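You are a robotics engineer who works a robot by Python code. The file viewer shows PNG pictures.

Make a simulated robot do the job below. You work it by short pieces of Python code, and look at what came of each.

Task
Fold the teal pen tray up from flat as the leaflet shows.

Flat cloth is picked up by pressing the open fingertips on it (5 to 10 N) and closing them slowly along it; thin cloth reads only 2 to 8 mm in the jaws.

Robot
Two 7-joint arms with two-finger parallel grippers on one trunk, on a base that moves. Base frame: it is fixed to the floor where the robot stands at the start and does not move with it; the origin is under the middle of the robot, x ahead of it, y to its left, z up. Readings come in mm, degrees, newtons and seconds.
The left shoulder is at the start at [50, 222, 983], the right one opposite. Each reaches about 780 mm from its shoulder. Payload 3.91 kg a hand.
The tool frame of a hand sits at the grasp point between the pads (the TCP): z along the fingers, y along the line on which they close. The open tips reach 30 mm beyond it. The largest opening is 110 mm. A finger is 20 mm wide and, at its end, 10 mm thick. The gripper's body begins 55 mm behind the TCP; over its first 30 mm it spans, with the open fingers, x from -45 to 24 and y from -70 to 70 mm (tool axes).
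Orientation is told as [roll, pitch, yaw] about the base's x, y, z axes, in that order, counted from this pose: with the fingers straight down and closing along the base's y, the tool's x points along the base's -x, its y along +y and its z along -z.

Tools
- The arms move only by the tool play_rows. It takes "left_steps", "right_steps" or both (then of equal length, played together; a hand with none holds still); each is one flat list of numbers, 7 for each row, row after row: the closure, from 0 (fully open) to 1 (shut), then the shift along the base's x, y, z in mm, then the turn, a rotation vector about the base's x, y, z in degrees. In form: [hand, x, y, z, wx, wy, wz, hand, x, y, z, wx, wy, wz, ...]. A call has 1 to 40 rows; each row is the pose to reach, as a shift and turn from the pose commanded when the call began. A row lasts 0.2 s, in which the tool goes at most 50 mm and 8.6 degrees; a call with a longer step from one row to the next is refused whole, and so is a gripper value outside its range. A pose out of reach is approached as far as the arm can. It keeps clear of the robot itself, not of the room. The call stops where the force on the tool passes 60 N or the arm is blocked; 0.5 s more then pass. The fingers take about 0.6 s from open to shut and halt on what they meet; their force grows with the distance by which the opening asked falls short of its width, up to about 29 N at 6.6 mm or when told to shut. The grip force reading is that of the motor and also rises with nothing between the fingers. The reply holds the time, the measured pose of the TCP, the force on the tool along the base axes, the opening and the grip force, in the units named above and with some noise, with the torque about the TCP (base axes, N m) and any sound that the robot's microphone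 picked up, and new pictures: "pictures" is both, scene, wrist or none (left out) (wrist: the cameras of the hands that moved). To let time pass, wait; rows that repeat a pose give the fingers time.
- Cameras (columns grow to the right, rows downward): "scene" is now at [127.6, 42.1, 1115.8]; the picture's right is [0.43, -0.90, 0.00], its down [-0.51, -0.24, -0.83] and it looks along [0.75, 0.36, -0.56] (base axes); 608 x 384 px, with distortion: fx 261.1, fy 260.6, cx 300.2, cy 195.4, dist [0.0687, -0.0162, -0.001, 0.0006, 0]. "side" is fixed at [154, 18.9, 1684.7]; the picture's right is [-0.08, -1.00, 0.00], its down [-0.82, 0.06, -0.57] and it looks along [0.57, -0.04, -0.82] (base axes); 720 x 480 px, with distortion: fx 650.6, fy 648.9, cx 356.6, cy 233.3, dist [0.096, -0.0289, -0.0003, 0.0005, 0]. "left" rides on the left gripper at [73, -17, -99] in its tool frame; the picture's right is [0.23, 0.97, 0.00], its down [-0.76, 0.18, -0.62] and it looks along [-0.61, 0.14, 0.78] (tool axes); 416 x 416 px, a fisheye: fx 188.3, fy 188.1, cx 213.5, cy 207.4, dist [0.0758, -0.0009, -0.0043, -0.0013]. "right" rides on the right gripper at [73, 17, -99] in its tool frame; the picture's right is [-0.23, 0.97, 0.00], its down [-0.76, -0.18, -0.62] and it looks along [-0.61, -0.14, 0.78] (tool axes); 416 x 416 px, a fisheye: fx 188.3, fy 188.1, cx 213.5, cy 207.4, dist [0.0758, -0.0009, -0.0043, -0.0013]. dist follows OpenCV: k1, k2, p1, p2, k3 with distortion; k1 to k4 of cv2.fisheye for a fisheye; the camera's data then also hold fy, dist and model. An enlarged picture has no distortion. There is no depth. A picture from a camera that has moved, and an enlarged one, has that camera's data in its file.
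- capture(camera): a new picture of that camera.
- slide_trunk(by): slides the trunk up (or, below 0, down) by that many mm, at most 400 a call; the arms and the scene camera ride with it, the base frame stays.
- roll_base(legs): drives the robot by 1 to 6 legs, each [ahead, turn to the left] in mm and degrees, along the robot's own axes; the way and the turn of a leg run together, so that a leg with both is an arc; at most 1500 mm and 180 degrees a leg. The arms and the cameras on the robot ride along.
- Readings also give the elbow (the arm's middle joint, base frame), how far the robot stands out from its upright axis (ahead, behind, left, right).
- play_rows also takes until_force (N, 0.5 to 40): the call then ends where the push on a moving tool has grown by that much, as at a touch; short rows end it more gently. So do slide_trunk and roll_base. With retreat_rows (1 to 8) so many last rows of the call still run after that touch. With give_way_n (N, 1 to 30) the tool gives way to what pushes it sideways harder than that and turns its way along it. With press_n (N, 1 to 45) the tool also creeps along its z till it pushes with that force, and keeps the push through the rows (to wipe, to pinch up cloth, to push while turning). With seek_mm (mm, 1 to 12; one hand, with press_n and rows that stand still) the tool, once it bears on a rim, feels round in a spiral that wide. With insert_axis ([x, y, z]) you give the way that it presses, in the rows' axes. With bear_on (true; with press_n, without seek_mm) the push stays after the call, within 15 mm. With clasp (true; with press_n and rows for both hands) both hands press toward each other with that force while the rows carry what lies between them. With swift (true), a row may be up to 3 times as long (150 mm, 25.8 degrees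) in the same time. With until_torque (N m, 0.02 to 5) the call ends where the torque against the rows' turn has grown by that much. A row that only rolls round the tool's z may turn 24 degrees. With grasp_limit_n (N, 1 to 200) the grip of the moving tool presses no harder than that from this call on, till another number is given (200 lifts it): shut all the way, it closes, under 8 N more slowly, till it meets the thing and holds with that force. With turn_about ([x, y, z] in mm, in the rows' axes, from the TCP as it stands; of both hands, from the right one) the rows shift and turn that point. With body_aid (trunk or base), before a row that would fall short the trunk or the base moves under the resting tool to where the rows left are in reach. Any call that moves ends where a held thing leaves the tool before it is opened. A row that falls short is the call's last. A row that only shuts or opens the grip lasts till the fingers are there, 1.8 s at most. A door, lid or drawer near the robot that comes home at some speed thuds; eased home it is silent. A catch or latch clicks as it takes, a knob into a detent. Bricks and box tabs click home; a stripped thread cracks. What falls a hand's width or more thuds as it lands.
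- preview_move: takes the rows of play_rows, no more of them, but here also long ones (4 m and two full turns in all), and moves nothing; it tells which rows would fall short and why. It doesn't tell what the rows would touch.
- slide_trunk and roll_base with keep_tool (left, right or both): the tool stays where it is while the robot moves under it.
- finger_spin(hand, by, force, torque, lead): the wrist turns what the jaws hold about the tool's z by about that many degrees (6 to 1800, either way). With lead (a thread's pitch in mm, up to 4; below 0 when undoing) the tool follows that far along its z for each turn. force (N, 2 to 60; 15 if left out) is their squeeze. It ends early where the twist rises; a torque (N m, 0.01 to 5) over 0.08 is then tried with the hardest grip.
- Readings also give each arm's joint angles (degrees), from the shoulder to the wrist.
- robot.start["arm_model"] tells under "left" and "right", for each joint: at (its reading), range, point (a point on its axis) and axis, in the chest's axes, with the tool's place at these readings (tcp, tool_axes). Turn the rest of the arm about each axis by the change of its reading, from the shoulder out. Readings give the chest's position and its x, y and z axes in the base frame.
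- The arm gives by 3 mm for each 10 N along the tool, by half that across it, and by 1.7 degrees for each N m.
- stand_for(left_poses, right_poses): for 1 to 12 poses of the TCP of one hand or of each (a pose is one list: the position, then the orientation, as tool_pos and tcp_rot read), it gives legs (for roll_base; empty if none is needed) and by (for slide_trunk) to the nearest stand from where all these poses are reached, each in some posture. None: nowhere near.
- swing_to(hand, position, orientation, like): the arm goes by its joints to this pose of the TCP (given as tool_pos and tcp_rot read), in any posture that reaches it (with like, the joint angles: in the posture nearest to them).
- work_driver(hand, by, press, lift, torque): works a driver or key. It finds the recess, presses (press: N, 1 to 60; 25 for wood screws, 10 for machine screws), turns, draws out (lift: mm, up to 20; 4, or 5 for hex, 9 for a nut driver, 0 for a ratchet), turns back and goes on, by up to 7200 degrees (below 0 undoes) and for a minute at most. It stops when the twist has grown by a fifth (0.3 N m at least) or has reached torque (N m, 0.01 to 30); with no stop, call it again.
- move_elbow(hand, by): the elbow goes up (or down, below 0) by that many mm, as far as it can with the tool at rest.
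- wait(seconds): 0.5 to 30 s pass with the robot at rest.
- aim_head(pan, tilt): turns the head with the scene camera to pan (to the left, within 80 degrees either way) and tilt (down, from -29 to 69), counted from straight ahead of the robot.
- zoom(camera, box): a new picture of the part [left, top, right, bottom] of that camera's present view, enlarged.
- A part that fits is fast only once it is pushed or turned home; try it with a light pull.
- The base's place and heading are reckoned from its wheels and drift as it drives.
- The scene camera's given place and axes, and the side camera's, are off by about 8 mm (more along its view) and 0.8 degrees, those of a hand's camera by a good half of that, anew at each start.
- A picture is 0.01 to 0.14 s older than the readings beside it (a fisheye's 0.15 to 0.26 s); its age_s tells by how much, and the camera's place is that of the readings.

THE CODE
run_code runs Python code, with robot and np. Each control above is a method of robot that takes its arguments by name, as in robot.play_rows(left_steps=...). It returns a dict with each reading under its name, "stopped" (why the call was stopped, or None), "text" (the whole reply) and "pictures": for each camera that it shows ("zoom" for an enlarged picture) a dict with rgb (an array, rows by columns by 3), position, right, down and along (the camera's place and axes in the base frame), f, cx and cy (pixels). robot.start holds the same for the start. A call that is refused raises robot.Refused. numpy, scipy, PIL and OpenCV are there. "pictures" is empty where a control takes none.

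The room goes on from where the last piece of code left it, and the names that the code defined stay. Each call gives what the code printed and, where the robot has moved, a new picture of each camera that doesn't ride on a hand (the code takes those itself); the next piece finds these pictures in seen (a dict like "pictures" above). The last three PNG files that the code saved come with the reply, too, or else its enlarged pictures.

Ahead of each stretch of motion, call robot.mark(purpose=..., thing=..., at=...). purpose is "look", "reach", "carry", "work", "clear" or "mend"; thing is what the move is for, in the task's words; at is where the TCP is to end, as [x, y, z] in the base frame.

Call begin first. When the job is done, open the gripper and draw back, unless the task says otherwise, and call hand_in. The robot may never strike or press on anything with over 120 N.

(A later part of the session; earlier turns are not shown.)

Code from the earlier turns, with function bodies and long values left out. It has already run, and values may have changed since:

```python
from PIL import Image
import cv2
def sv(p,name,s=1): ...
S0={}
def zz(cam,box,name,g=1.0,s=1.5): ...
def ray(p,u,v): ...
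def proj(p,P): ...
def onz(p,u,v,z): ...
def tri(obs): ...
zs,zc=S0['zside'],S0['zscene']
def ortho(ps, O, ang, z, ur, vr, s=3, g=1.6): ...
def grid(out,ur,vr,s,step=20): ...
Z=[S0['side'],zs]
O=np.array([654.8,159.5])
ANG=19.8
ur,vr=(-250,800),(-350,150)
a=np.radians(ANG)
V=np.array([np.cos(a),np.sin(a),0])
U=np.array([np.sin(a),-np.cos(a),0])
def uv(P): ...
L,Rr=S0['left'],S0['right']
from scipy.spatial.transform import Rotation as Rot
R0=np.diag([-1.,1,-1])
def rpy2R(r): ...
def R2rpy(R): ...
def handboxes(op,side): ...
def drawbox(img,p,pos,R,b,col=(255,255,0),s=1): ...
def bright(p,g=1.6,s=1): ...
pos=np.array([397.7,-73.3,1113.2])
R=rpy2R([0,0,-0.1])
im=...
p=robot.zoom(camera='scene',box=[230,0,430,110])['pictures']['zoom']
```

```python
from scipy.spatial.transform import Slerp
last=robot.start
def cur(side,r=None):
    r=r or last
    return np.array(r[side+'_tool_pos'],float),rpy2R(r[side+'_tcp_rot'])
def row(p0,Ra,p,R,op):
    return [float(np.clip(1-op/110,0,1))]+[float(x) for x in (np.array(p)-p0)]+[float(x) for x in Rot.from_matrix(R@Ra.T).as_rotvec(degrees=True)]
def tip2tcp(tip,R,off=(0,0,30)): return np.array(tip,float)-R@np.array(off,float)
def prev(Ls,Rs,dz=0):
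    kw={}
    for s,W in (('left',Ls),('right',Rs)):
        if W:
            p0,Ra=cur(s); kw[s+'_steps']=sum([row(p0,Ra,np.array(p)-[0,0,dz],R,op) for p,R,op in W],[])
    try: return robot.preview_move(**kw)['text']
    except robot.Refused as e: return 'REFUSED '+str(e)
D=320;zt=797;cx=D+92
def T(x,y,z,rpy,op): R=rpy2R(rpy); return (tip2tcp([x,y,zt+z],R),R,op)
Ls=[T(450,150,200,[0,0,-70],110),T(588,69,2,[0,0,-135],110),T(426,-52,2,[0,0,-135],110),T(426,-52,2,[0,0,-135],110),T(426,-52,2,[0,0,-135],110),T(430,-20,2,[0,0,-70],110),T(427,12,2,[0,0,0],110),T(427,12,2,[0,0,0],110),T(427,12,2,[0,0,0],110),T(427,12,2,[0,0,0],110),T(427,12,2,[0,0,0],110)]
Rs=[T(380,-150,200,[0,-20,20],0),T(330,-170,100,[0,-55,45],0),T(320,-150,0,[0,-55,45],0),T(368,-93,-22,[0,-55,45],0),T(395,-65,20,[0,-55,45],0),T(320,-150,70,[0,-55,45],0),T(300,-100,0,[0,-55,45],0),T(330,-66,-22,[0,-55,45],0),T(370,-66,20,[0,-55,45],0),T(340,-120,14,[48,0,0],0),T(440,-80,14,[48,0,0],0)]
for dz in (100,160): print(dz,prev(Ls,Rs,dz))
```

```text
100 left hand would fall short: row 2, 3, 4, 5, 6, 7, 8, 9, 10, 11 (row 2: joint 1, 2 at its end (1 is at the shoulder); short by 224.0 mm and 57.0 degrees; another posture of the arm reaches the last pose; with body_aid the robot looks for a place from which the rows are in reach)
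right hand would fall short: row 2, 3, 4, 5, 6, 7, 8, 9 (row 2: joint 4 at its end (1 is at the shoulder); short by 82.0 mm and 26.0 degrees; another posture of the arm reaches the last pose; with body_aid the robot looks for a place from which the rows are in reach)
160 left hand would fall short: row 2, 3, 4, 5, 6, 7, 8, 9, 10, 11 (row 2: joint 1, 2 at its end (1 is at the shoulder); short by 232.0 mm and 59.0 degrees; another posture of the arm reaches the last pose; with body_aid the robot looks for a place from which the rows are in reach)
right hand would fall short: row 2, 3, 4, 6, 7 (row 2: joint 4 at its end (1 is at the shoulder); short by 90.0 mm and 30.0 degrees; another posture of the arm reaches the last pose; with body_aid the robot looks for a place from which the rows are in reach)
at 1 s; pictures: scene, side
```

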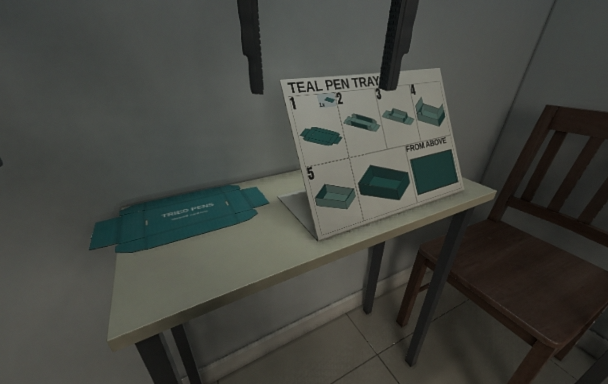

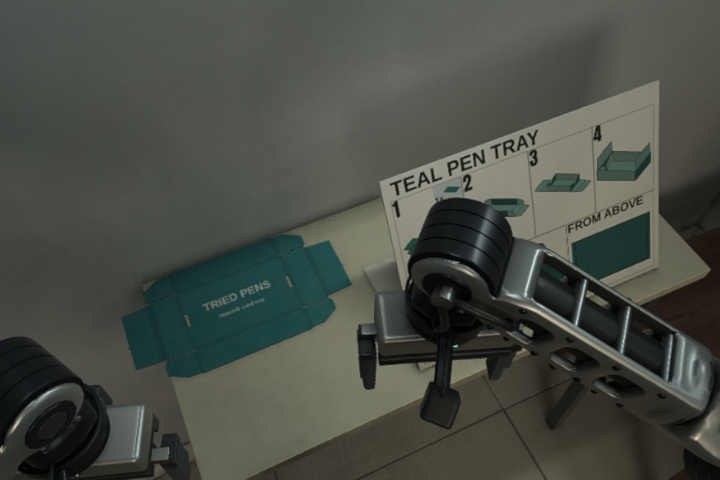

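```python
from scipy.optimize import least_squares
AM=robot.start['arm_model']
def rodr(ax,t):
    K=np.array([[0,-ax[2],ax[1]],[ax[2],0,-ax[0]],[-ax[1],ax[0],0]]);return np.eye(3)+np.sin(t)*K+(1-np.cos(t))*K@K
def fk(side,q):
    m=AM[side];R=np.eye(3);t=np.zeros(3);pts=[]
    for i in range(7):
        ax=np.array(m['axis'][i]);ax=ax/np.linalg.norm(ax);p=np.array(m['point'][i])
        pts.append(R@p+t)
        Ri=rodr(ax,np.radians(q[i]-m['at'][i]));t=R@(p-Ri@p)+t;R=R@Ri
    return R@np.array(m['tcp'])+t,R@np.array(m['tool_axes']).T,np.array(pts)
def ik(side,p,R,q0,w=0.02,qn=None):
    rg=np.array(AM[side]['range']);mid=rg.mean(1);hf=(rg[:,1]-rg[:,0])/2
    def f(q):
        a,b,_=fk(side,q)
        return np.r_[a-p,3*Rot.from_matrix(b@R.T).as_rotvec(degrees=True),w*(q-q0),1.5*((q-mid)/hf)**5]
    s=least_squares(f,np.clip(q0,rg[:,0]+.1,rg[:,1]-.1),bounds=(rg[:,0],rg[:,1]))
    return s.x,np.linalg.norm(s.fun[:6])
for s in ('left','right'):
    print(s,fk(s,np.zeros(7))[0],fk(s,np.zeros(7))[1])
def chain(side,W,q,ch):
    for p,R,op in W:
        q,e=ik(side,np.array(p)-ch,R,q,0.005); print(side[0],np.round(p),np.round(R2rpy(R)),np.round(q),'err %.1f'%e,'elbow',np.round(fk(side,q)[2][3]+ch))
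    return q
for dz in (100,170):
    ch=np.array([0,0,983+dz])
    chain('left',Ls[:3]+Ls[5:7],np.array([100,30,70,80,60,100,0.]),ch)
    chain('right',Rs,np.array(robot.start['right_joint angles']),ch)
```

```text
left [  50.04  222.1  -775.51] [[-1.  0.  0.]
 [ 0.  1. -0.]
 [-0. -0. -1.]]
right [  50.08 -222.15 -775.6 ] [[-1.  0.  0.]
 [ 0.  1.  0.]
 [-0.  0. -1.]]
l [ 450.  150. 1027.] [  0.   0. -70.] [138. -23. 147.  78.  45.  89.  84.] err 65.3 elbow [ 250.  116. 1277.]
l [588.  69. 829.] [   0.    0. -135.] [ 95. -23. 147.  27.  37.  75.  52.] err 10.9 elbow [ 329.  116. 1090.]
l [426. -52. 829.] [   0.    0. -135.] [ 80. -23. 147.   2.  47. 101.  67.] err 113.4 elbow [ 321.  116. 1020.]
l [430. -20. 829.] [  0.   0. -70.] [ 81. -23. 147.   2.  42. 102. 133.] err 106.1 elbow [ 322.  116. 1022.]
l [427.  12. 829.] [0. 0. 0.] [ 91. -23. 147.  29.  51.  94. 172.] err 131.0 elbow [ 329.  116. 1072.]
r [ 370. -154. 1025.] [  0. -20.  20.] [ 120.   53.  -95.  129.  -81.   82. -124.] err 0.0 elbow [ 220. -449. 1177.]
r [ 313. -187.  914.] [  0. -55.  45.] [  -5.  110.  -23.  144. -138.    2. -138.] err 27.1 elbow [  77. -505. 1173.]
r [ 303. -167.  814.] [  0. -55.  45.] [ -27.   71.  -16.  144. -155.   27. -157.] err 0.1 elbow [  22. -502.  984.]
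r [ 351. -110.  792.] [  0. -55.  45.] [   7.   57.  -45.  135. -158.   39. -156.] err 0.0 elbow [  84. -463.  911.]
r [378. -82. 834.] [  0. -55.  45.] [  28.   54.  -58.  135. -155.   47. -147.] err 0.0 elbow [ 147. -454.  922.]
r [ 303. -167.  884.] [  0. -55.  45.] [  75.   91. -106.  144. -128.   15. -162.] err 30.2 elbow [  61. -520. 1074.]
r [ 283. -117.  814.] [  0. -55.  45.] [ -16.   61.  -32.  144. -163.   34. -157.] err 14.4 elbow [  25. -477.  930.]
r [313. -83. 792.] [  0. -55.  45.] [  -7.   46.  -38.  140. -164.   46. -163.] err 0.1 elbow [  39. -429.  868.]
r [353. -83. 834.] [  0. -55.  45.] [  18.   54.  -51.  140. -157.   50. -150.] err 0.0 elbow [ 121. -453.  907.]
r [ 340. -142.  831.] [48.  0.  0.] [  17.   56.  -30.  121.  -86.   67. -142.] err 0.0 elbow [ 118. -464.  922.]
r [ 440. -102.  831.] [48.  0.  0.] [  39.   42.  -44.   99.  -87.   71. -144.] err 0.0 elbow [ 208. -409.  913.]
l [ 450.  150. 1027.] [  0.   0. -70.] [130. -23. 147.  82.  50.  81.  79.] err 71.7 elbow [ 274.  116. 1319.]
l [588.  69. 829.] [   0.    0. -135.] [ 88. -23. 147.  27.  36.  66.  53.] err 2.4 elbow [ 327.  116. 1125.]
l [426. -52. 829.] [   0.    0. -135.] [ 72. -23. 147.   2.  43.  91.  66.] err 102.1 elbow [ 310.  116. 1052.]
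l [430. -20. 829.] [  0.   0. -70.] [ 73. -23. 147.   2.  38.  93. 131.] err 94.6 elbow [ 311.  116. 1054.]
l [427.  12. 829.] [0. 0. 0.] [ 83. -23. 147.  29.  50.  84. 172.] err 118.5 elbow [ 324.  116. 1103.]
r [ 370. -154. 1025.] [  0. -20.  20.] [ 107.   55.  -97.  133.  -95.   78. -120.] err 0.0 elbow [ 231. -453. 1207.]
r [ 313. -187.  914.] [  0. -55.  45.] [  93.   91. -132.  144. -164.   18. -133.] err 3.9 elbow [  60. -520. 1140.]
r [ 303. -167.  814.] [  0. -55.  45.] [ -22.   63.  -28.  132. -160.   21. -162.] err 0.0 elbow [  13. -484. 1015.]
r [ 351. -110.  792.] [  0. -55.  45.] [   0.   51.  -46.  123. -162.   29. -162.] err 0.0 elbow [  64. -443.  953.]
r [378. -82. 834.] [  0. -55.  45.] [  14.   49.  -53.  126. -160.   39. -156.] err 0.0 elbow [ 112. -435.  954.]
r [ 303. -167.  884.] [  0. -55.  45.] [ -27.   71.  -16.  144. -155.   27. -157.] err 0.1 elbow [  22. -502. 1054.]
r [ 283. -117.  814.] [  0. -55.  45.] [ -25.   49.  -29.  135. -164.   31. -171.] err 0.1 elbow [ -18. -441.  962.]
r [313. -83. 792.] [  0. -55.  45.] [ -13.   42.  -38.  127. -164.   34. -172.] err 2.1 elbow [  14. -410.  924.]
r [353. -83. 834.] [  0. -55.  45.] [   5.   48.  -47.  129. -163.   40. -158.] err 0.0 elbow [  83. -434.  945.]
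r [ 340. -142.  831.] [48.  0.  0.] [  12.   53.  -34.  113.  -89.   62. -152.] err 0.0 elbow [ 106. -452.  971.]
r [ 440. -102.  831.] [48.  0.  0.] [  34.   39.  -45.   92.  -89.   66. -153.] err 0.0 elbow [ 195. -397.  959.]
at 1 s; pictures: none, as the robot has not moved
```

```python
def plan(D):
    d=D-320
    Lw=[T(480+d,130,180,[0,0,-100],110),T(588+d,69,2,[0,0,-135],110),T(426+d,-52,2,[0,0,-135],110),T(430+d,-20,2,[0,0,-70],110),T(427+d,12,2,[0,0,0],110),
        T(340+d,120,14,[-48,0,0],0),T(440+d,80,14,[-48,0,0],0),T(385+d,150,-25,[-55,0,0],0),T(412+d,100,65,[-20,0,0],0),T(470+d,83,10,[0,0,0],0)]
    Rw=[T(330+d,-170,100,[0,-40,45],0),T(330+d,-140,-10,[0,-55,45],0),T(368+d,-93,-22,[0,-55,45],0),T(395+d,-65,20,[0,-55,45],0),T(320+d,-150,50,[0,-55,45],0),T(300+d,-100,0,[0,-55,45],0),T(330+d,-66,-22,[0,-55,45],0),T(370+d,-66,20,[0,-55,45],0),T(340+d,-120,14,[48,0,0],0),T(440+d,-80,14,[48,0,0],0),T(412+d,0,2,[0,0,0],0),T(385+d,-150,-25,[55,0,0],0),T(470+d,-83,75,[0,0,0],0),T(470+d,-83,10,[0,0,0],0)]
    return Lw,Rw
for D,dz in ((320,150),(305,200)):
    print(D,dz)
    ch=np.array([0,0,983+dz]);Lw,Rw=plan(D)
    chain('left',Lw,np.array([100,30,-80,80,120,-90,-50.]),ch)
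    chain('right',Rw,np.array([20,40,-40,130,20,-30,20.]),ch)
```

```text
320 150
l [ 480.  130. 1007.] [   0.    0. -100.] [ 108.   31. -103.   89.  105.  -86.  -44.] err 0.0 elbow [ 304.  358. 1210.]
l [588.  69. 829.] [   0.    0. -135.] [  79.    1.  -94.   35.   88.  -79. -101.] err 0.0 elbow [ 343.  210. 1077.]
l [426. -52. 829.] [   0.    0. -135.] [ 79.   3. -98.  78.  81. -79. -58.] err 0.0 elbow [ 343.  219. 1075.]
l [430. -20. 829.] [  0.   0. -70.] [ 80.   9. -98.  83.  81. -79.   6.] err 0.0 elbow [ 342.  249. 1077.]
l [427.  12. 829.] [0. 0. 0.] [ 80.  15. -99.  89.  80. -79.  76.] err 0.0 elbow [ 338.  280. 1079.]
l [340. 142. 831.] [-48.   0.   0.] [ 45.  66. -73. 116. 106. -44.  27.] err 0.0 elbow [ 151.  486. 1039.]
l [440. 102. 831.] [-48.   0.   0.] [ 47.  46. -64.  94. 102. -56.  28.] err 0.0 elbow [217. 424. 991.]
l [385. 175. 789.] [-55.   0.   0.] [ 20.  52. -40.  96. 108. -61.   9.] err 0.0 elbow [129. 450. 958.]
l [412. 110. 890.] [-20.   0.   0.] [ 67.  45. -74. 110.  84. -77.  61.] err 0.0 elbow [ 259.  419. 1051.]
l [470.  83. 837.] [0. 0. 0.] [ 80.  24. -96.  86.  81. -80.  63.] err 0.0 elbow [ 325.  326. 1081.]
r [ 316. -184.  920.] [  0. -40.  45.] [  80.   85. -100.  144.   63.  -41.   20.] err 15.3 elbow [  95. -517. 1122.]
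r [ 313. -157.  804.] [  0. -55.  45.] [ 22.  74. -76. 133. -15. -23.  65.] err 0.0 elbow [  93. -502. 1040.]
r [ 351. -110.  792.] [  0. -55.  45.] [ 29.  61. -78. 126.  -3. -29.  54.] err 0.0 elbow [ 132. -472.  992.]
r [378. -82. 834.] [  0. -55.  45.] [ 37.  56. -76. 129.  11. -38.  47.] err 0.0 elbow [ 163. -458.  989.]
r [ 303. -167.  864.] [  0. -55.  45.] [ 26.  84. -74. 144.  -4. -24.  60.] err 0.0 elbow [  78. -516. 1089.]
r [ 283. -117.  814.] [  0. -55.  45.] [ 16.  68. -74. 139. -15. -34.  59.] err 0.0 elbow [  90. -490. 1009.]
r [313. -83. 792.] [  0. -55.  45.] [ 19.  57. -74. 131.  -9. -37.  53.] err 0.0 elbow [ 114. -461.  965.]
r [353. -83. 834.] [  0. -55.  45.] [ 30.  57. -72. 133.   7. -39.  46.] err 0.0 elbow [ 143. -462.  981.]
r [ 340. -142.  831.] [48.  0.  0.] [ 23.  60. -46. 116.  97. -55.  30.] err 0.0 elbow [ 125. -473.  990.]
r [ 440. -102.  831.] [48.  0.  0.] [ 38.  42. -50.  94.  95. -64.  29.] err 0.0 elbow [ 204. -410.  959.]
r [412.   0. 829.] [0. 0. 0.] [ 78.  14. -96.  91.  78. -81.  79.] err 0.0 elbow [ 336. -274. 1068.]
r [ 385. -175.  789.] [55.  0.  0.] [ 19.  52. -40.  96. 108. -62.   9.] err 0.0 elbow [ 129. -449.  956.]
r [470. -83. 902.] [0. 0. 0.] [ 89.  25. -96.  89.  89. -84.  64.] err 0.0 elbow [ 327. -332. 1124.]
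r [470. -83. 837.] [0. 0. 0.] [ 81.  24. -98.  86.  83. -78.  63.] err 0.0 elbow [ 326. -326. 1088.]
305 200
l [ 465.  130. 1007.] [   0.    0. -100.] [ 101.   33. -102.   95.   98.  -83.  -40.] err 0.0 elbow [ 306.  369. 1227.]
l [573.  69. 829.] [   0.    0. -135.] [  74.    2.  -93.   36.   83.  -75. -100.] err 0.0 elbow [ 336.  213. 1097.]
l [411. -52. 829.] [   0.    0. -135.] [ 71.   3. -97.  77.  73. -78. -58.] err 0.0 elbow [ 331.  218. 1083.]
l [415. -20. 829.] [  0.   0. -70.] [ 71.   9. -97.  82.  72. -78.   6.] err 0.0 elbow [ 330.  248. 1083.]
l [412.  12. 829.] [0. 0. 0.] [ 71.  15. -97.  88.  71. -78.  76.] err 0.0 elbow [ 325.  280. 1084.]
l [325. 142. 831.] [-48.   0.   0.] [ 34.  63. -70. 112. 102. -41.  22.] err 0.0 elbow [ 140.  479. 1062.]
l [425. 102. 831.] [-48.   0.   0.] [ 40.  44. -62.  91. 100. -54.  23.] err 0.0 elbow [ 201.  417. 1015.]
l [370. 175. 789.] [-55.   0.   0.] [ 14.  48. -39.  90. 106. -60.   2.] err 0.0 elbow [117. 436. 986.]
l [397. 110. 890.] [-20.   0.   0.] [ 56.  44. -70. 110.  76. -76.  60.] err 0.0 elbow [ 240.  417. 1061.]
l [455.  83. 837.] [0. 0. 0.] [ 71.  24. -93.  86.  73. -79.  64.] err 0.0 elbow [ 313.  327. 1090.]
r [ 301. -184.  920.] [  0. -40.  45.] [ 58.  84. -93. 144.  40. -36.  31.] err 8.5 elbow [  93. -516. 1154.]
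r [ 298. -157.  804.] [  0. -55.  45.] [ -2.  66. -57. 125. -18. -18.  58.] err 0.0 elbow [  57. -487. 1047.]
r [ 336. -110.  792.] [  0. -55.  45.] [ 12.  55. -66. 119.  -8. -24.  49.] err 0.0 elbow [  96. -457. 1005.]
r [363. -82. 834.] [  0. -55.  45.] [ 22.  52. -69. 123.   4. -33.  43.] err 0.0 elbow [ 130. -447. 1004.]
r [ 288. -167.  864.] [  0. -55.  45.] [  4.  78. -61. 137. -18. -22.  65.] err 0.0 elbow [  65. -509. 1103.]
r [ 268. -117.  814.] [  0. -55.  45.] [  1.  62. -65. 131. -24. -28.  59.] err 0.0 elbow [  60. -478. 1029.]
r [298. -83. 792.] [  0. -55.  45.] [  8.  53. -69. 123. -18. -30.  53.] err 0.0 elbow [  84. -448.  991.]
r [338. -83. 834.] [  0. -55.  45.] [ 19.  54. -70. 126.  -2. -34.  47.] err 0.0 elbow [ 118. -453. 1007.]
r [ 325. -142.  831.] [48.  0.  0.] [ 13.  56. -43. 112.  92. -54.  24.] err 0.0 elbow [ 105. -462. 1014.]
r [ 425. -102.  831.] [48.  0.  0.] [ 31.  39. -48.  91.  91. -62.  24.] err 0.0 elbow [ 184. -400.  984.]
r [397.   0. 829.] [0. 0. 0.] [ 68.  14. -94.  90.  69. -81.  78.] err 0.0 elbow [ 322. -274. 1072.]
r [ 370. -175.  789.] [55.  0.  0.] [ 13.  47. -36.  90. 104. -62.   2.] err 0.0 elbow [ 113. -432.  980.]
r [455. -83. 902.] [0. 0. 0.] [ 79.  26. -93.  91.  80. -83.  66.] err 0.0 elbow [ 321. -336. 1132.]
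r [455. -83. 837.] [0. 0. 0.] [ 73.  24. -96.  86.  75. -77.  64.] err 0.0 elbow [ 317. -326. 1099.]
at 1 s; pictures: none, as the robot has not moved
```

```python
def show(r,keys=None):
    global last
    if 'left_tool_pos' in r: last=r
    skip=('elbow','trunk travel','stands out','chest axes','head pan')
    print('\n'.join(l for l in r['text'].split('\n') if not any(k in l for k in skip)))
corner0=np.array([O[0],O[1],0])-129*U-253.5*V; h=np.radians(20.05-45)
goal=corner0[:2]-320*np.array([np.cos(h),np.sin(h)]); d=goal-np.array([2.2,0.9]); a1=np.degrees(np.arctan2(d[1],d[0]))
print(corner0,goal,a1,np.linalg.norm(d))
robot.mark(purpose='reach',thing='teal pen tray',at=[480,396,1245])
r=robot.slide_trunk(by=170); last=r; print(r['stopped'],r['chest position'])
r=robot.roll_base(legs=[[0,float(a1)],[float(np.linalg.norm(d)),0],[0,float(np.degrees(h)-a1)]]); show(r)
r=robot.aim_head(pan=0,tilt=54); last=r
```

```text
[372.59 195.     0.  ] [ 82.45 329.99] 76.29505936461692 338.73241412862035
None [-0.0, 0.2, 1151.0]
time: 13.7
left_tool_pos: [492.4, 381.3, 1244.8]
left_tcp_rot: [-0.1, -0.1, -27.7]
left_wrist_force: [0.7, -0.2, -0.5]
left_wrist_torque: [-0.01, 0.03, -0.01]
left_opening: 109.9
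left_gripper_force: 0.0
left_joint angles: [-12.0, 139.7, 44.4, 101.6, 142.9, -98.0, 41.3]
right_tool_pos: [408.1, 84.5, 1282.6]
right_tcp_rot: [0.0, 0.0, -27.8]
right_wrist_force: [0.6, 0.6, 0.0]
right_wrist_torque: [0.01, -0.02, 0.02]
right_opening: 109.9
right_gripper_force: 0.1
right_joint angles: [130.3, 18.0, -85.7, 72.3, -55.7, 115.6, -116.1]
robot x, y, heading: [95.1, 337.2, -27.8]
chest position: [92.1, 335.4, 1149.8]
at 15 s; pictures: scene, side
```

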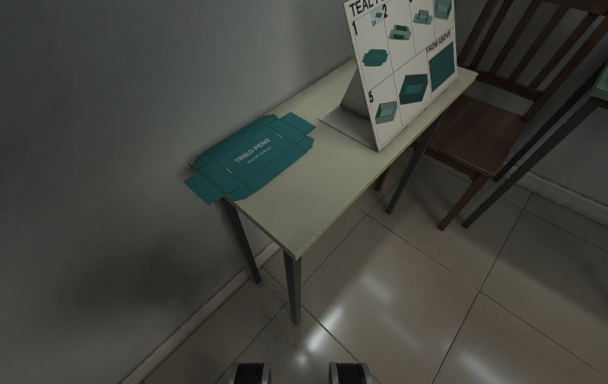

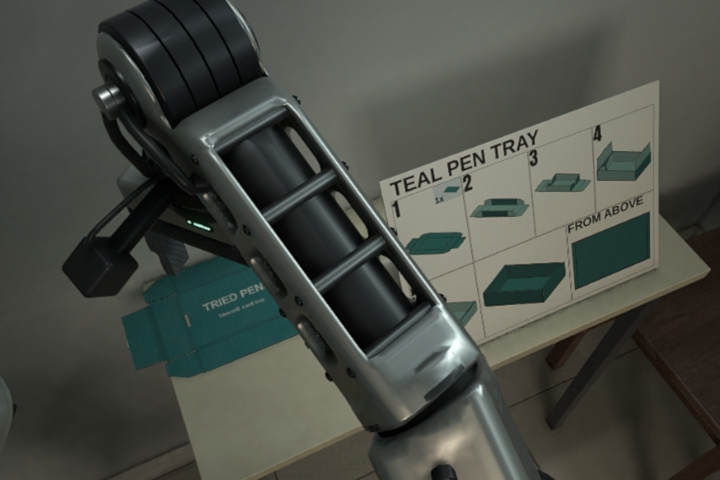

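```python
S1={c:robot.capture(camera=c)['pictures'][c] for c in ('scene','left','right')}
S1['z']=[S1['scene']]+[robot.zoom(camera='scene',box=b)['pictures']['zoom'] for b in ([175,100,335,215],[215,170,375,275])]
ur,vr=(-220,220),(-290,130)
Image.fromarray(grid(ortho(S1['z'],O,ANG,798.5,ur,vr,2.5,2.0),ur,vr,2.5)).save('a.png')
for c,n in (('left','b.png'),('right','c.png')):
    p=S1[c];q=proj(p,[[O[0],O[1],798],corner0+[0,0,797]]);m=q.mean(0);print(q)
    z=robot.zoom(camera=c,box=[float(x) for x in (m[0]-80,m[1]-80,m[0]+80,m[1]+80)])['pictures']['zoom'];S1[c+'z']=z
    Image.fromarray(grid(ortho([p,z],O,ANG,798.5,ur,vr,2.5,1.5),ur,vr,2.5)).save(n)
```

```text
[[160.61 172.57]
 [135.74  83.84]]
[[278.32 147.23]
 [234.3   67.84]]
at 15 s; pictures: a.png, b.png, c.png
```

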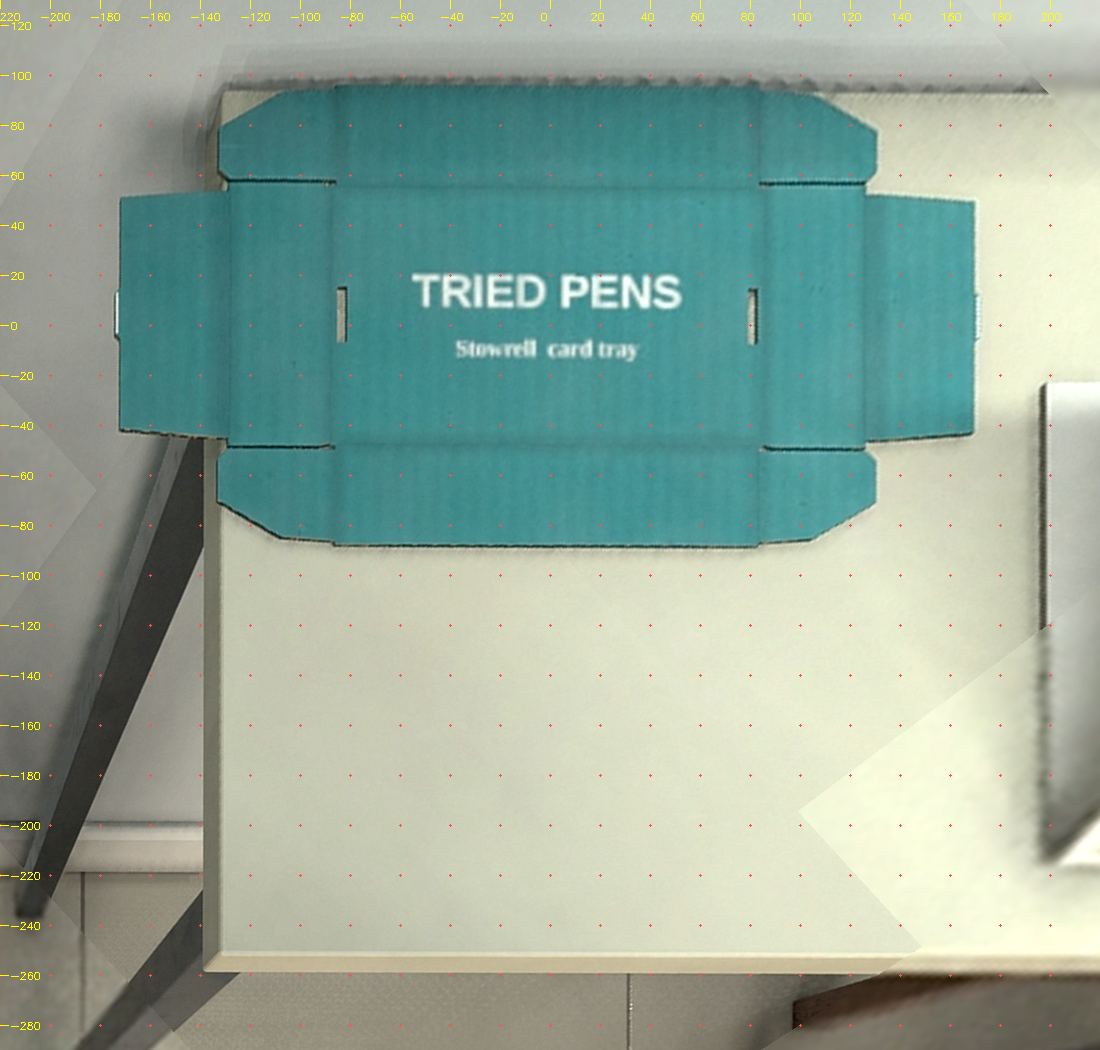

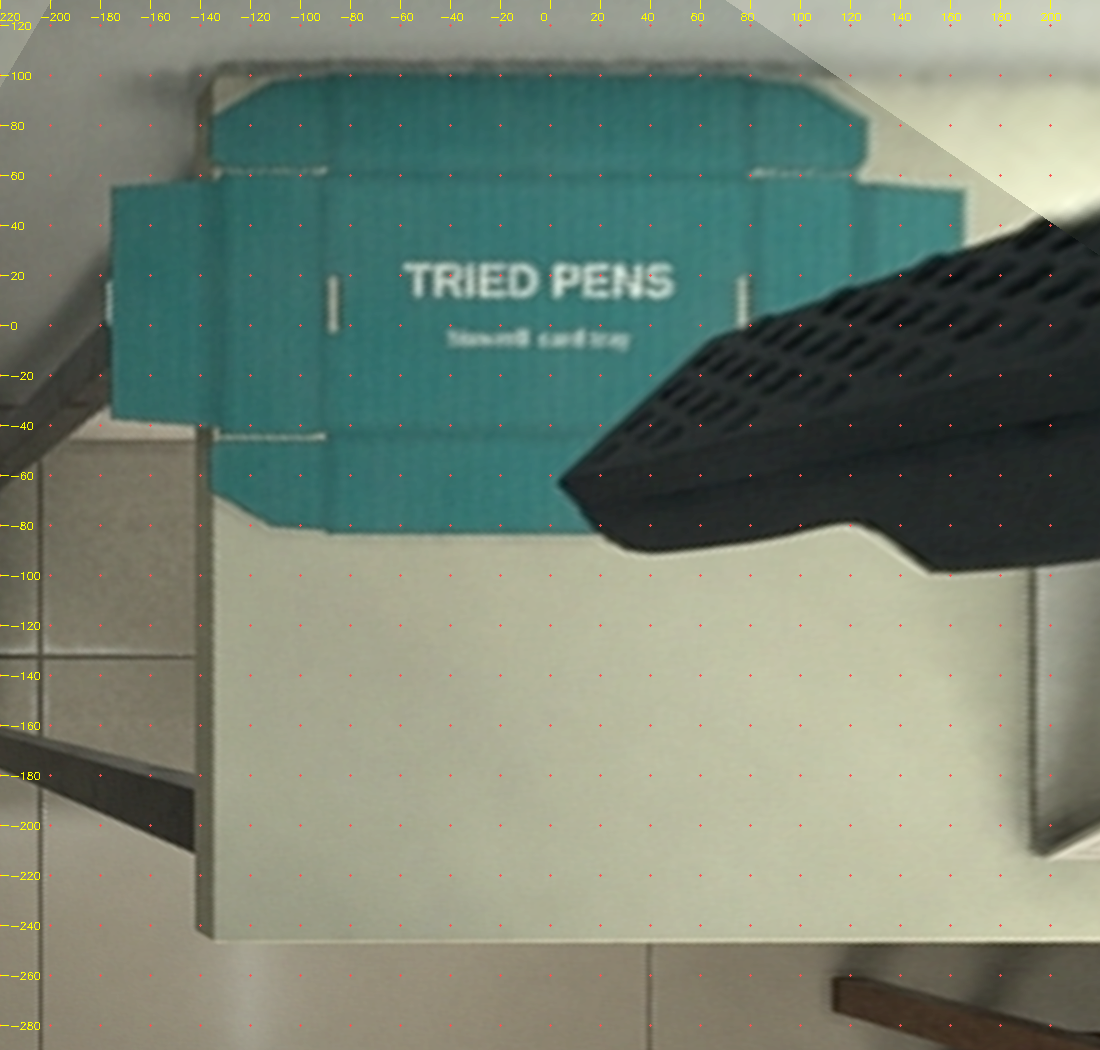

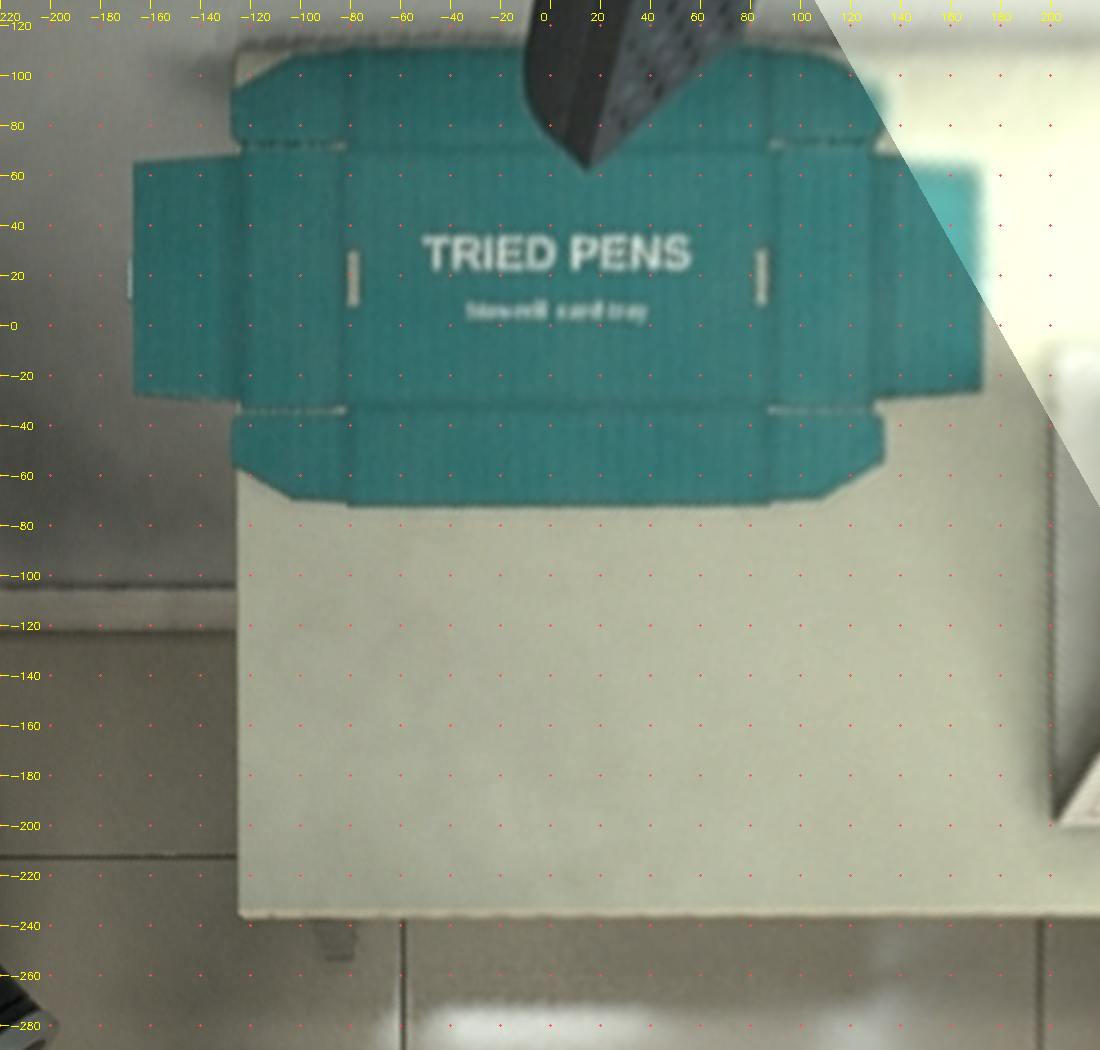

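```python
C=np.array([O[0],O[1],0])-131.5*U-250*V; C[2]=797; TA=19.7
def Rz(d): return Rot.from_euler('z',d,degrees=True).as_matrix()
def Ry(d): return Rot.from_euler('y',d,degrees=True).as_matrix()
def Rx(d): return Rot.from_euler('x',d,degrees=True).as_matrix()
U=Rz(TA)@[0,-1,0];V=Rz(TA)@[1,0,0];Zv=np.array([0,0,1.])
def W(u,v,z): return C+u*U+v*V+z*Zv
def Wi(P): d=np.array(P)-C; return np.stack([d@U,d@V,d@Zv],-1)
def chest(): return np.array(last['chest position']),np.array(last['chest axes']).T
print(last['chest axes'],last['robot x, y, heading'])
def chest(): return np.array(last['chest position']),Rz(last['robot x, y, heading'][2])
def ikw(side,p,R,q0,w=0.005):
    c,Rc=chest(); return ik(side,Rc.T@(p-c),Rc.T@R,np.array(q0,float),w)
def fkw(side,q):
    c,Rc=chest(); p,R,pts=fk(side,q); return Rc@p+c,Rc@R,pts@Rc.T+c
def swingsim(side,q1):
    q0=np.array(last[side+'_joint angles'])
    for t in np.linspace(0,1,11):
        p,R,pts=fkw(side,q0+t*(q1-q0)); print(np.round(Wi(p)),'dir',np.round(R[:,2],1),'elbow',np.round(Wi(pts[3])),'wrist',np.round(Wi(pts[5])))
pL=W(90,130,200);RL=Rz(TA-150)@R0
qL,e=ikw('left',pL,RL,[108,31,-103,89,105,-86,-44],0.02);print(np.round(qL),e);swingsim('left',qL)
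pR=W(190,-150,40);RR=Rz(TA)@Ry(-55)@R0
pR=W(130,-110,10)
qR,e=ikw('right',pR,RR,[22,70,-76,130,-15,-23,65],0.02);print(np.round(qR),e);swingsim('right',qR)
```

```text
[[0.8854, -0.4648, 0.0], [0.4648, 0.8854, 0.0], [0.0, 0.0, 1.0]] [95.2, 337.2, -27.8]
[ 104.   18. -103.   86.  104.  -83.  -37.] 0.0032035617346506417
[-131.  173.  446.] dir [-0.  0. -1.] elbow [-414.  154.  581.] wrist [-131.  172.  636.]
[-186.  239.  448.] dir [ 0.  -0.2 -1. ] elbow [-479.  159.  542.] wrist [-220.  247.  634.]
[-229.  288.  420.] dir [ 0.  -0.4 -0.9] elbow [-523.  169.  487.] wrist [-294.  307.  597.]
[-244.  318.  370.] dir [-0.  -0.5 -0.9] elbow [-539.  185.  424.] wrist [-333.  354.  534.]
[-222.  329.  314.] dir [-0.1 -0.6 -0.8] elbow [-527.  207.  365.] wrist [-324.  386.  464.]
[-167.  318.  267.] dir [-0.2 -0.7 -0.7] elbow [-490.  232.  320.] wrist [-270.  398.  406.]
[-97. 286. 237.] dir [-0.3 -0.6 -0.7] elbow [-432.  254.  296.] wrist [-186.  384.  372.]
[-27. 239. 220.] dir [-0.4 -0.5 -0.8] elbow [-364.  269.  297.] wrist [-94. 343. 364.]
[ 28. 186. 211.] dir [-0.4 -0.4 -0.8] elbow [-295.  271.  322.] wrist [-11. 279. 372.]
[ 66. 145. 204.] dir [-0.3 -0.2 -1. ] elbow [-232.  256.  366.] wrist [ 51. 203. 384.]
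[ 90. 130. 200.] dir [-0. -0. -1.] elbow [-182.  223.  420.] wrist [ 90. 130. 390.]
[ 29.  71. -80. 126.  -8. -18.  60.] 0.008930013066832278
[118.  -7. 485.] dir [-0. -0. -1.] elbow [ 174. -256.  541.] wrist [118.  -6. 675.]
[117.  20. 425.] dir [-0.   0.3 -1. ] elbow [ 209. -260.  495.] wrist [167.   3. 608.]
[109.  38. 374.] dir [ 0.   0.5 -0.8] elbow [ 234. -271.  447.] wrist [204.   2. 535.]
[101.  49. 332.] dir [ 0.1  0.7 -0.7] elbow [ 251. -289.  399.] wrist [230.  -8. 460.]
[ 97.  55. 295.] dir [ 0.1  0.9 -0.5] elbow [ 259. -313.  353.] wrist [243. -27. 386.]
[100.  55. 259.] dir [ 0.3  0.9 -0.3] elbow [ 258. -343.  314.] wrist [244. -55. 316.]
[109.  48. 219.] dir [ 0.5  0.9 -0.2] elbow [ 251. -377.  282.] wrist [235. -90. 255.]
[121.  31. 172.] dir [ 0.6  0.8 -0.2] elbow [ 239. -413.  259.] wrist [ 217. -131.  203.]
[132.  -0. 119.] dir [ 0.8  0.6 -0.2] elbow [ 224. -449.  247.] wrist [ 192. -175.  162.]
[136. -47.  63.] dir [ 0.8  0.4 -0.4] elbow [ 207. -483.  245.] wrist [ 162. -221.  134.]
[ 130. -110.   10.] dir [ 0.8  0.3 -0.6] elbow [ 191. -514.  253.] wrist [ 130. -266.  119.]
at 15 s; pictures: none, as the robot has not moved
```

```python
def handpts(p,R,op,side):
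    P=[]
    for b in handboxes(op,side): P+=[[x,y,z] for x in b[0] for y in b[1] for z in b[2]]
    return np.array(P,float)@R.T+p
def swingmax(side,q0,q1):
    vm=-1e9;dev=0;p0=fkw(side,q0)[0];p1=fkw(side,q1)[0];zm=1e9
    for t in np.linspace(0,1,21):
        p,R,pts=fkw(side,q0+t*(q1-q0)); vm=max(vm,Wi(handpts(p,R,110,side))[:,1].max(),Wi(pts[3])[1]+55)
        s=np.clip((p-p0)@(p1-p0)/((p1-p0)@(p1-p0)),0,1);dev=max(dev,np.linalg.norm(p-p0-s*(p1-p0)));zm=min(zm,p[2])
    return round(vm),round(dev),round(zm-min(p0[2],p1[2]))
q0=np.array(last['left_joint angles'])
p0,Ra=cur('left')
for dv,du,dz_ in [(0,0,0),(-60,-30,0),(-100,-40,0),(-100,-40,-40),(-130,-50,-20)]:
    qa,e0=ikw('left',p0+dv*V+du*U+dz_*Zv,Ra,q0,0.05)
    for (u,v,z) in [(-100,40,250),(-60,20,220),(-120,40,330),(0,60,220),(40,100,200)]:
        qb,e=ikw('left',W(u,v,z),Rz(TA-130)@R0,[108,45,-103,120,105,-86,-20],0.02)
        print((dv,du,dz_),np.round(qa),(u,v,z),np.round(qb),round(e0+e),swingmax('left',qa,qb))
```

```text
(0, 0, 0) [-14. 138.  48. 102. 142. -99.  43.] (-100, 40, 250) [119.  39. -97. 135. 114. -83.  10.] 0 (357, 145, 0)
(0, 0, 0) [-14. 138.  48. 102. 142. -99.  43.] (-60, 20, 220) [113.  29. -99. 129. 108. -80.  14.] 0 (377, 157, 0)
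(0, 0, 0) [-14. 138.  48. 102. 142. -99.  43.] (-120, 40, 330) [130.  43. -91. 131. 130. -91.   6.] 0 (349, 129, 0)
(0, 0, 0) [-14. 138.  48. 102. 142. -99.  43.] (0, 60, 220) [ 110.   27. -100.  114.  106.  -82.    2.] 0 (411, 178, 0)
(0, 0, 0) [-14. 138.  48. 102. 142. -99.  43.] (40, 100, 200) [ 106.   25. -102.  102.  103.  -82.   -7.] 0 (439, 201, 0)
(-60, -30, 0) [ -6. 136.  50. 112. 148. -99.  52.] (-100, 40, 250) [119.  39. -97. 135. 114. -83.  10.] 0 (328, 124, 0)
(-60, -30, 0) [ -6. 136.  50. 112. 148. -99.  52.] (-60, 20, 220) [113.  29. -99. 129. 108. -80.  14.] 0 (342, 136, 0)
(-60, -30, 0) [ -6. 136.  50. 112. 148. -99.  52.] (-120, 40, 330) [130.  43. -91. 131. 130. -91.   6.] 0 (322, 108, 0)
(-60, -30, 0) [ -6. 136.  50. 112. 148. -99.  52.] (0, 60, 220) [ 110.   27. -100.  114.  106.  -82.    2.] 0 (380, 157, 0)
(-60, -30, 0) [ -6. 136.  50. 112. 148. -99.  52.] (40, 100, 200) [ 106.   25. -102.  102.  103.  -82.   -7.] 0 (411, 178, 0)
(-100, -40, 0) [ -3. 137.  53. 117. 153. -98.  57.] (-100, 40, 250) [119.  39. -97. 135. 114. -83.  10.] 0 (327, 124, 0)
(-100, -40, 0) [ -3. 137.  53. 117. 153. -98.  57.] (-60, 20, 220) [113.  29. -99. 129. 108. -80.  14.] 0 (331, 137, 0)
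(-100, -40, 0) [ -3. 137.  53. 117. 153. -98.  57.] (-120, 40, 330) [130.  43. -91. 131. 130. -91.   6.] 0 (321, 110, 0)
(-100, -40, 0) [ -3. 137.  53. 117. 153. -98.  57.] (0, 60, 220) [ 110.   27. -100.  114.  106.  -82.    2.] 0 (365, 159, 0)
(-100, -40, 0) [ -3. 137.  53. 117. 153. -98.  57.] (40, 100, 200) [ 106.   25. -102.  102.  103.  -82.   -7.] 0 (397, 179, 0)
(-100, -40, -40) [ -4. 135.  51. 124. 150. -91.  59.] (-100, 40, 250) [119.  39. -97. 135. 114. -83.  10.] 0 (328, 101, 0)
(-100, -40, -40) [ -4. 135.  51. 124. 150. -91.  59.] (-60, 20, 220) [113.  29. -99. 129. 108. -80.  14.] 0 (331, 112, 0)
(-100, -40, -40) [ -4. 135.  51. 124. 150. -91.  59.] (-120, 40, 330) [130.  43. -91. 131. 130. -91.   6.] 0 (322, 89, 0)
(-100, -40, -40) [ -4. 135.  51. 124. 150. -91.  59.] (0, 60, 220) [ 110.   27. -100.  114.  106.  -82.    2.] 0 (348, 134, 0)
(-100, -40, -40) [ -4. 135.  51. 124. 150. -91.  59.] (40, 100, 200) [ 106.   25. -102.  102.  103.  -82.   -7.] 0 (380, 156, 0)
(-130, -50, -20) [ -1. 137.  56. 123. 156. -94.  62.] (-100, 40, 250) [119.  39. -97. 135. 114. -83.  10.] 0 (327, 115, 0)
(-130, -50, -20) [ -1. 137.  56. 123. 156. -94.  62.] (-60, 20, 220) [113.  29. -99. 129. 108. -80.  14.] 0 (331, 128, 0)
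(-130, -50, -20) [ -1. 137.  56. 123. 156. -94.  62.] (-120, 40, 330) [130.  43. -91. 131. 130. -91.   6.] 0 (321, 102, 0)
(-130, -50, -20) [ -1. 137.  56. 123. 156. -94.  62.] (0, 60, 220) [ 110.   27. -100.  114.  106.  -82.    2.] 0 (346, 150, 0)
(-130, -50, -20) [ -1. 137.  56. 123. 156. -94.  62.] (40, 100, 200) [ 106.   25. -102.  102.  103.  -82.   -7.] 0 (380, 170, 0)
at 15 s; pictures: none, as the robot has not moved
```

```python
def fl(x): return [float(t) for t in x]
def pathrows(side,wps,vmax=40,wmax=7.5,start=None,n=None,ease=True,blend=0.0):
    # wps: list of (p,R,op); returns list of poses sampled along the polyline
    p0,Ra=start[:2] if start else cur(side); op0=start[2] if start else last[side+'_opening']
    Ps=[p0]+[np.array(w[0],float) for w in wps];Rs_=[Ra]+[w[1] for w in wps];Os=[op0]+[w[2] for w in wps]
    c=[0]
    for i in range(len(wps)):
        c.append(c[-1]+max(np.linalg.norm(Ps[i+1]-Ps[i])/vmax,np.degrees(Rot.from_matrix(Rs_[i+1]@Rs_[i].T).magnitude())/wmax,1e-3))
    c=np.array(c);N=n or int(np.ceil(c[-1]))+(1 if ease else 0)
    s=np.arange(1,N+1)/N
    if ease and N>=4:
        w=np.ones(N);w[0]=w[-1]=0.5;s=np.cumsum(w)/w.sum()
    s=np.clip(s*c[-1],0,c[-1]);sl=Slerp(c,Rot.from_matrix(np.array(Rs_)));Ps=np.array(Ps)
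    return [(np.array([np.interp(t,c,Ps[:,k]) for k in range(3)]),sl(t).as_matrix(),float(np.interp(t,c,Os))) for t in s]
CMD={}
def steps(side,poses):
    p0,Ra=CMD.get(side) or cur(side)
    return sum([row(p0,Ra,p,R,op) for p,R,op in poses],[])
def play(L=None,R=None,preview=False,quiet=False,**kw):
    global last
    a={}
    if L and R:
        n=max(len(L),len(R));L=L+[L[-1]]*(n-len(L));R=R+[R[-1]]*(n-len(R))
    if L:a['left_steps']=steps('left',L)
    if R:a['right_steps']=steps('right',R)
    if preview: print('preview',len(L or R),robot.preview_move(**a)['text']);return
    r=robot.play_rows(**a,**kw);last=r
    for s,P in (('left',L),('right',R)):
        if P:
            if r['stopped'] is None and 'press_n' not in kw and 'give_way_n' not in kw and 'short' not in r['text']: CMD[s]=(P[-1][0].copy(),P[-1][1].copy())
            else: CMD.pop(s,None)
    if not quiet: show(r)
    return r
pR=W(130,-120,35);RR=Rz(TA)@Ry(-55)@R0
qR,e=ikw('right',pR,RR,[22,70,-76,130,-15,-23,65],0.02);print(np.round(qR),e)
robot.mark(purpose='reach',thing='near long wall of the teal pen tray',at=fl(pR))
r=robot.swing_to(hand='right',position=fl(pR),orientation=fl(R2rpy(RR)),like=fl(qR));show(r)
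p0,Ra=cur('left')
robot.mark(purpose='reach',thing='teal pen tray',at=fl(W(142,240,31.5)))
r=play(L=pathrows('left',[(p0-110*V-40*U-50*Zv,Rz(-20)@Ra,110)]))
q0=np.array(last['left_joint angles'])
for (u,v,z) in [(-100,40,250),(-60,20,220),(-40,10,220),(0,60,220)]:
    qb,e=ikw('left',W(u,v,z),Rz(TA-130)@R0,[108,45,-103,120,105,-86,-20],0.02)
    hv=max(Wi(handpts(*fkw('left',q0+t*(qb-q0))[:2],110,'left'))[:,1].max() for t in np.linspace(0,1,21))
    print((u,v,z),np.round(qb),swingmax('left',q0,qb),hv)
```

```text
[ 30.  76. -80. 131.  -4. -18.  58.] 0.014913028583604333
time: 18.9
left_tool_pos: [492.3, 381.6, 1244.8]
left_tcp_rot: [-0.1, -0.1, -27.6]
left_wrist_force: [0.3, 0.2, -1.2]
left_wrist_torque: [0.02, 0.0, 0.0]
left_opening: 109.9
left_gripper_force: 0.0
left_joint angles: [-12.0, 139.7, 44.4, 101.6, 142.9, -98.0, 41.3]
right_tool_pos: [305.4, 36.5, 832.3]
right_tcp_rot: [-0.4, -55.1, 19.9]
right_wrist_force: [0.1, 0.4, -0.1]
right_wrist_torque: [0.01, 0.01, 0.0]
right_opening: 109.9
right_gripper_force: 0.1
right_joint angles: [27.4, 75.8, -76.8, 131.4, -4.3, -18.3, 57.1]
robot x, y, heading: [95.2, 337.2, -27.8]
chest position: [92.1, 335.4, 1149.8]
time: 20.4
left_tool_pos: [376.7, 383.2, 1193.8]
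left_tcp_rot: [0.1, -0.2, -47.6]
left_wrist_force: [-0.3, 0.5, -0.2]
left_wrist_torque: [0.0, -0.01, 0.01]
left_opening: 109.9
left_gripper_force: 0.1
left_joint angles: [-8.4, 133.7, 56.9, 126.7, 148.8, -90.5, 43.7]
right_tool_pos: [306.5, 35.2, 831.9]
right_tcp_rot: [-0.5, -55.1, 20.1]
right_wrist_force: [-0.3, -0.4, -0.6]
right_wrist_torque: [0.03, 0.03, 0.0]
right_opening: 109.9
right_gripper_force: 0.2
right_joint angles: [27.4, 75.6, -76.9, 131.2, -4.4, -18.1, 57.0]
left joints allow a turn about the tool's z of: [240.0, -140.0]
robot x, y, heading: [95.2, 337.2, -27.8]
chest position: [91.9, 336.8, 1152.2]
(-100, 40, 250) [119.  39. -97. 135. 114. -83.  11.] (328, 101, 0) 279.4389558128405
(-60, 20, 220) [113.  29. -99. 129. 107. -80.  15.] (331, 111, 0) 300.7199307960561
(-40, 10, 220) [112.  25. -99. 125. 107. -79.  15.] (330, 114, 0) 311.20276937681535
(0, 60, 220) [ 110.   26. -100.  114.  106.  -82.    2.] (341, 135, 0) 341.19650171598346
at 20 s; pictures: scene, side
```

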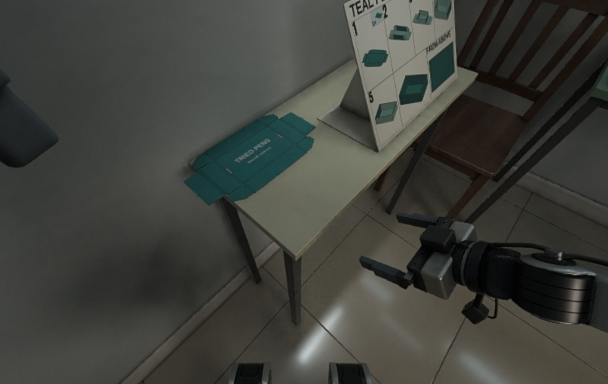

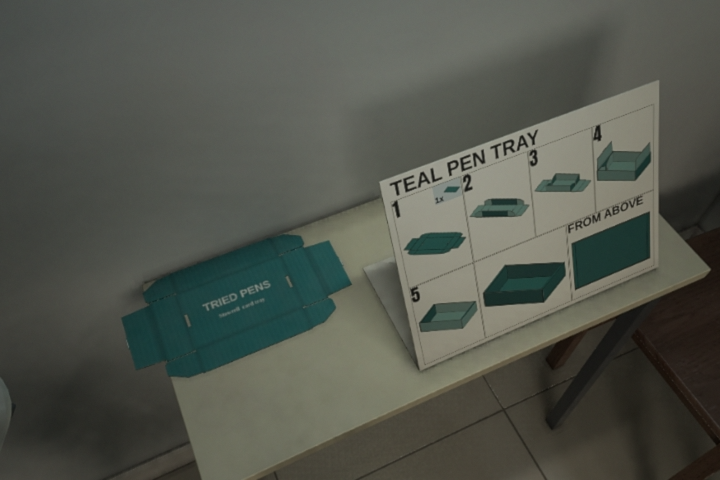

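```python
pL=W(-85,32,235);RL=Rz(TA-130)@R0
qb,e=ikw('left',pL,RL,[108,45,-103,120,105,-86,-20],0.02)
r=robot.swing_to(hand='left',position=fl(pL),orientation=fl(R2rpy(RL)),like=fl(qb));show(r);CMD.pop('left',None)
RF=Rz(TA-180)@R0
RFt=Rot.from_rotvec(np.radians(6)*U).as_matrix()@RF
print(Wi(C+RFt[:,2]))
hold0=W(142,240,1.5)
wp=[(tip2tcp(W(110,190,70),RFt),RFt,110),(tip2tcp(hold0+18*Zv,RFt),RFt,110),(tip2tcp(hold0,RFt),RFt,110),(tip2tcp(W(112,38,1.5),RF),RF,110)]
play(L=pathrows('left',wp),preview=True)
print('max v',Wi(handpts(*wp[2][:2],110,'left'))[:,1].max())
p=zz('scene',[350,195,510,330],'a.png',1.6)
im=bright(p,1.8,2)
for b in handboxes(110,'right'): drawbox(im,p,*cur('right'),b,s=2)
Image.fromarray(im).save('b.png')
```

```text
Traceback (most recent call last):
  File "code16", line 4, in <module>
    r=robot.swing_to(hand='left',position=fl(pL),orientation=fl(R2rpy(RL)),like=fl(qb));show(r);CMD.pop('left',None)
Refused: it found no way there; nothing moved
at 20 s; pictures: scene, side
```

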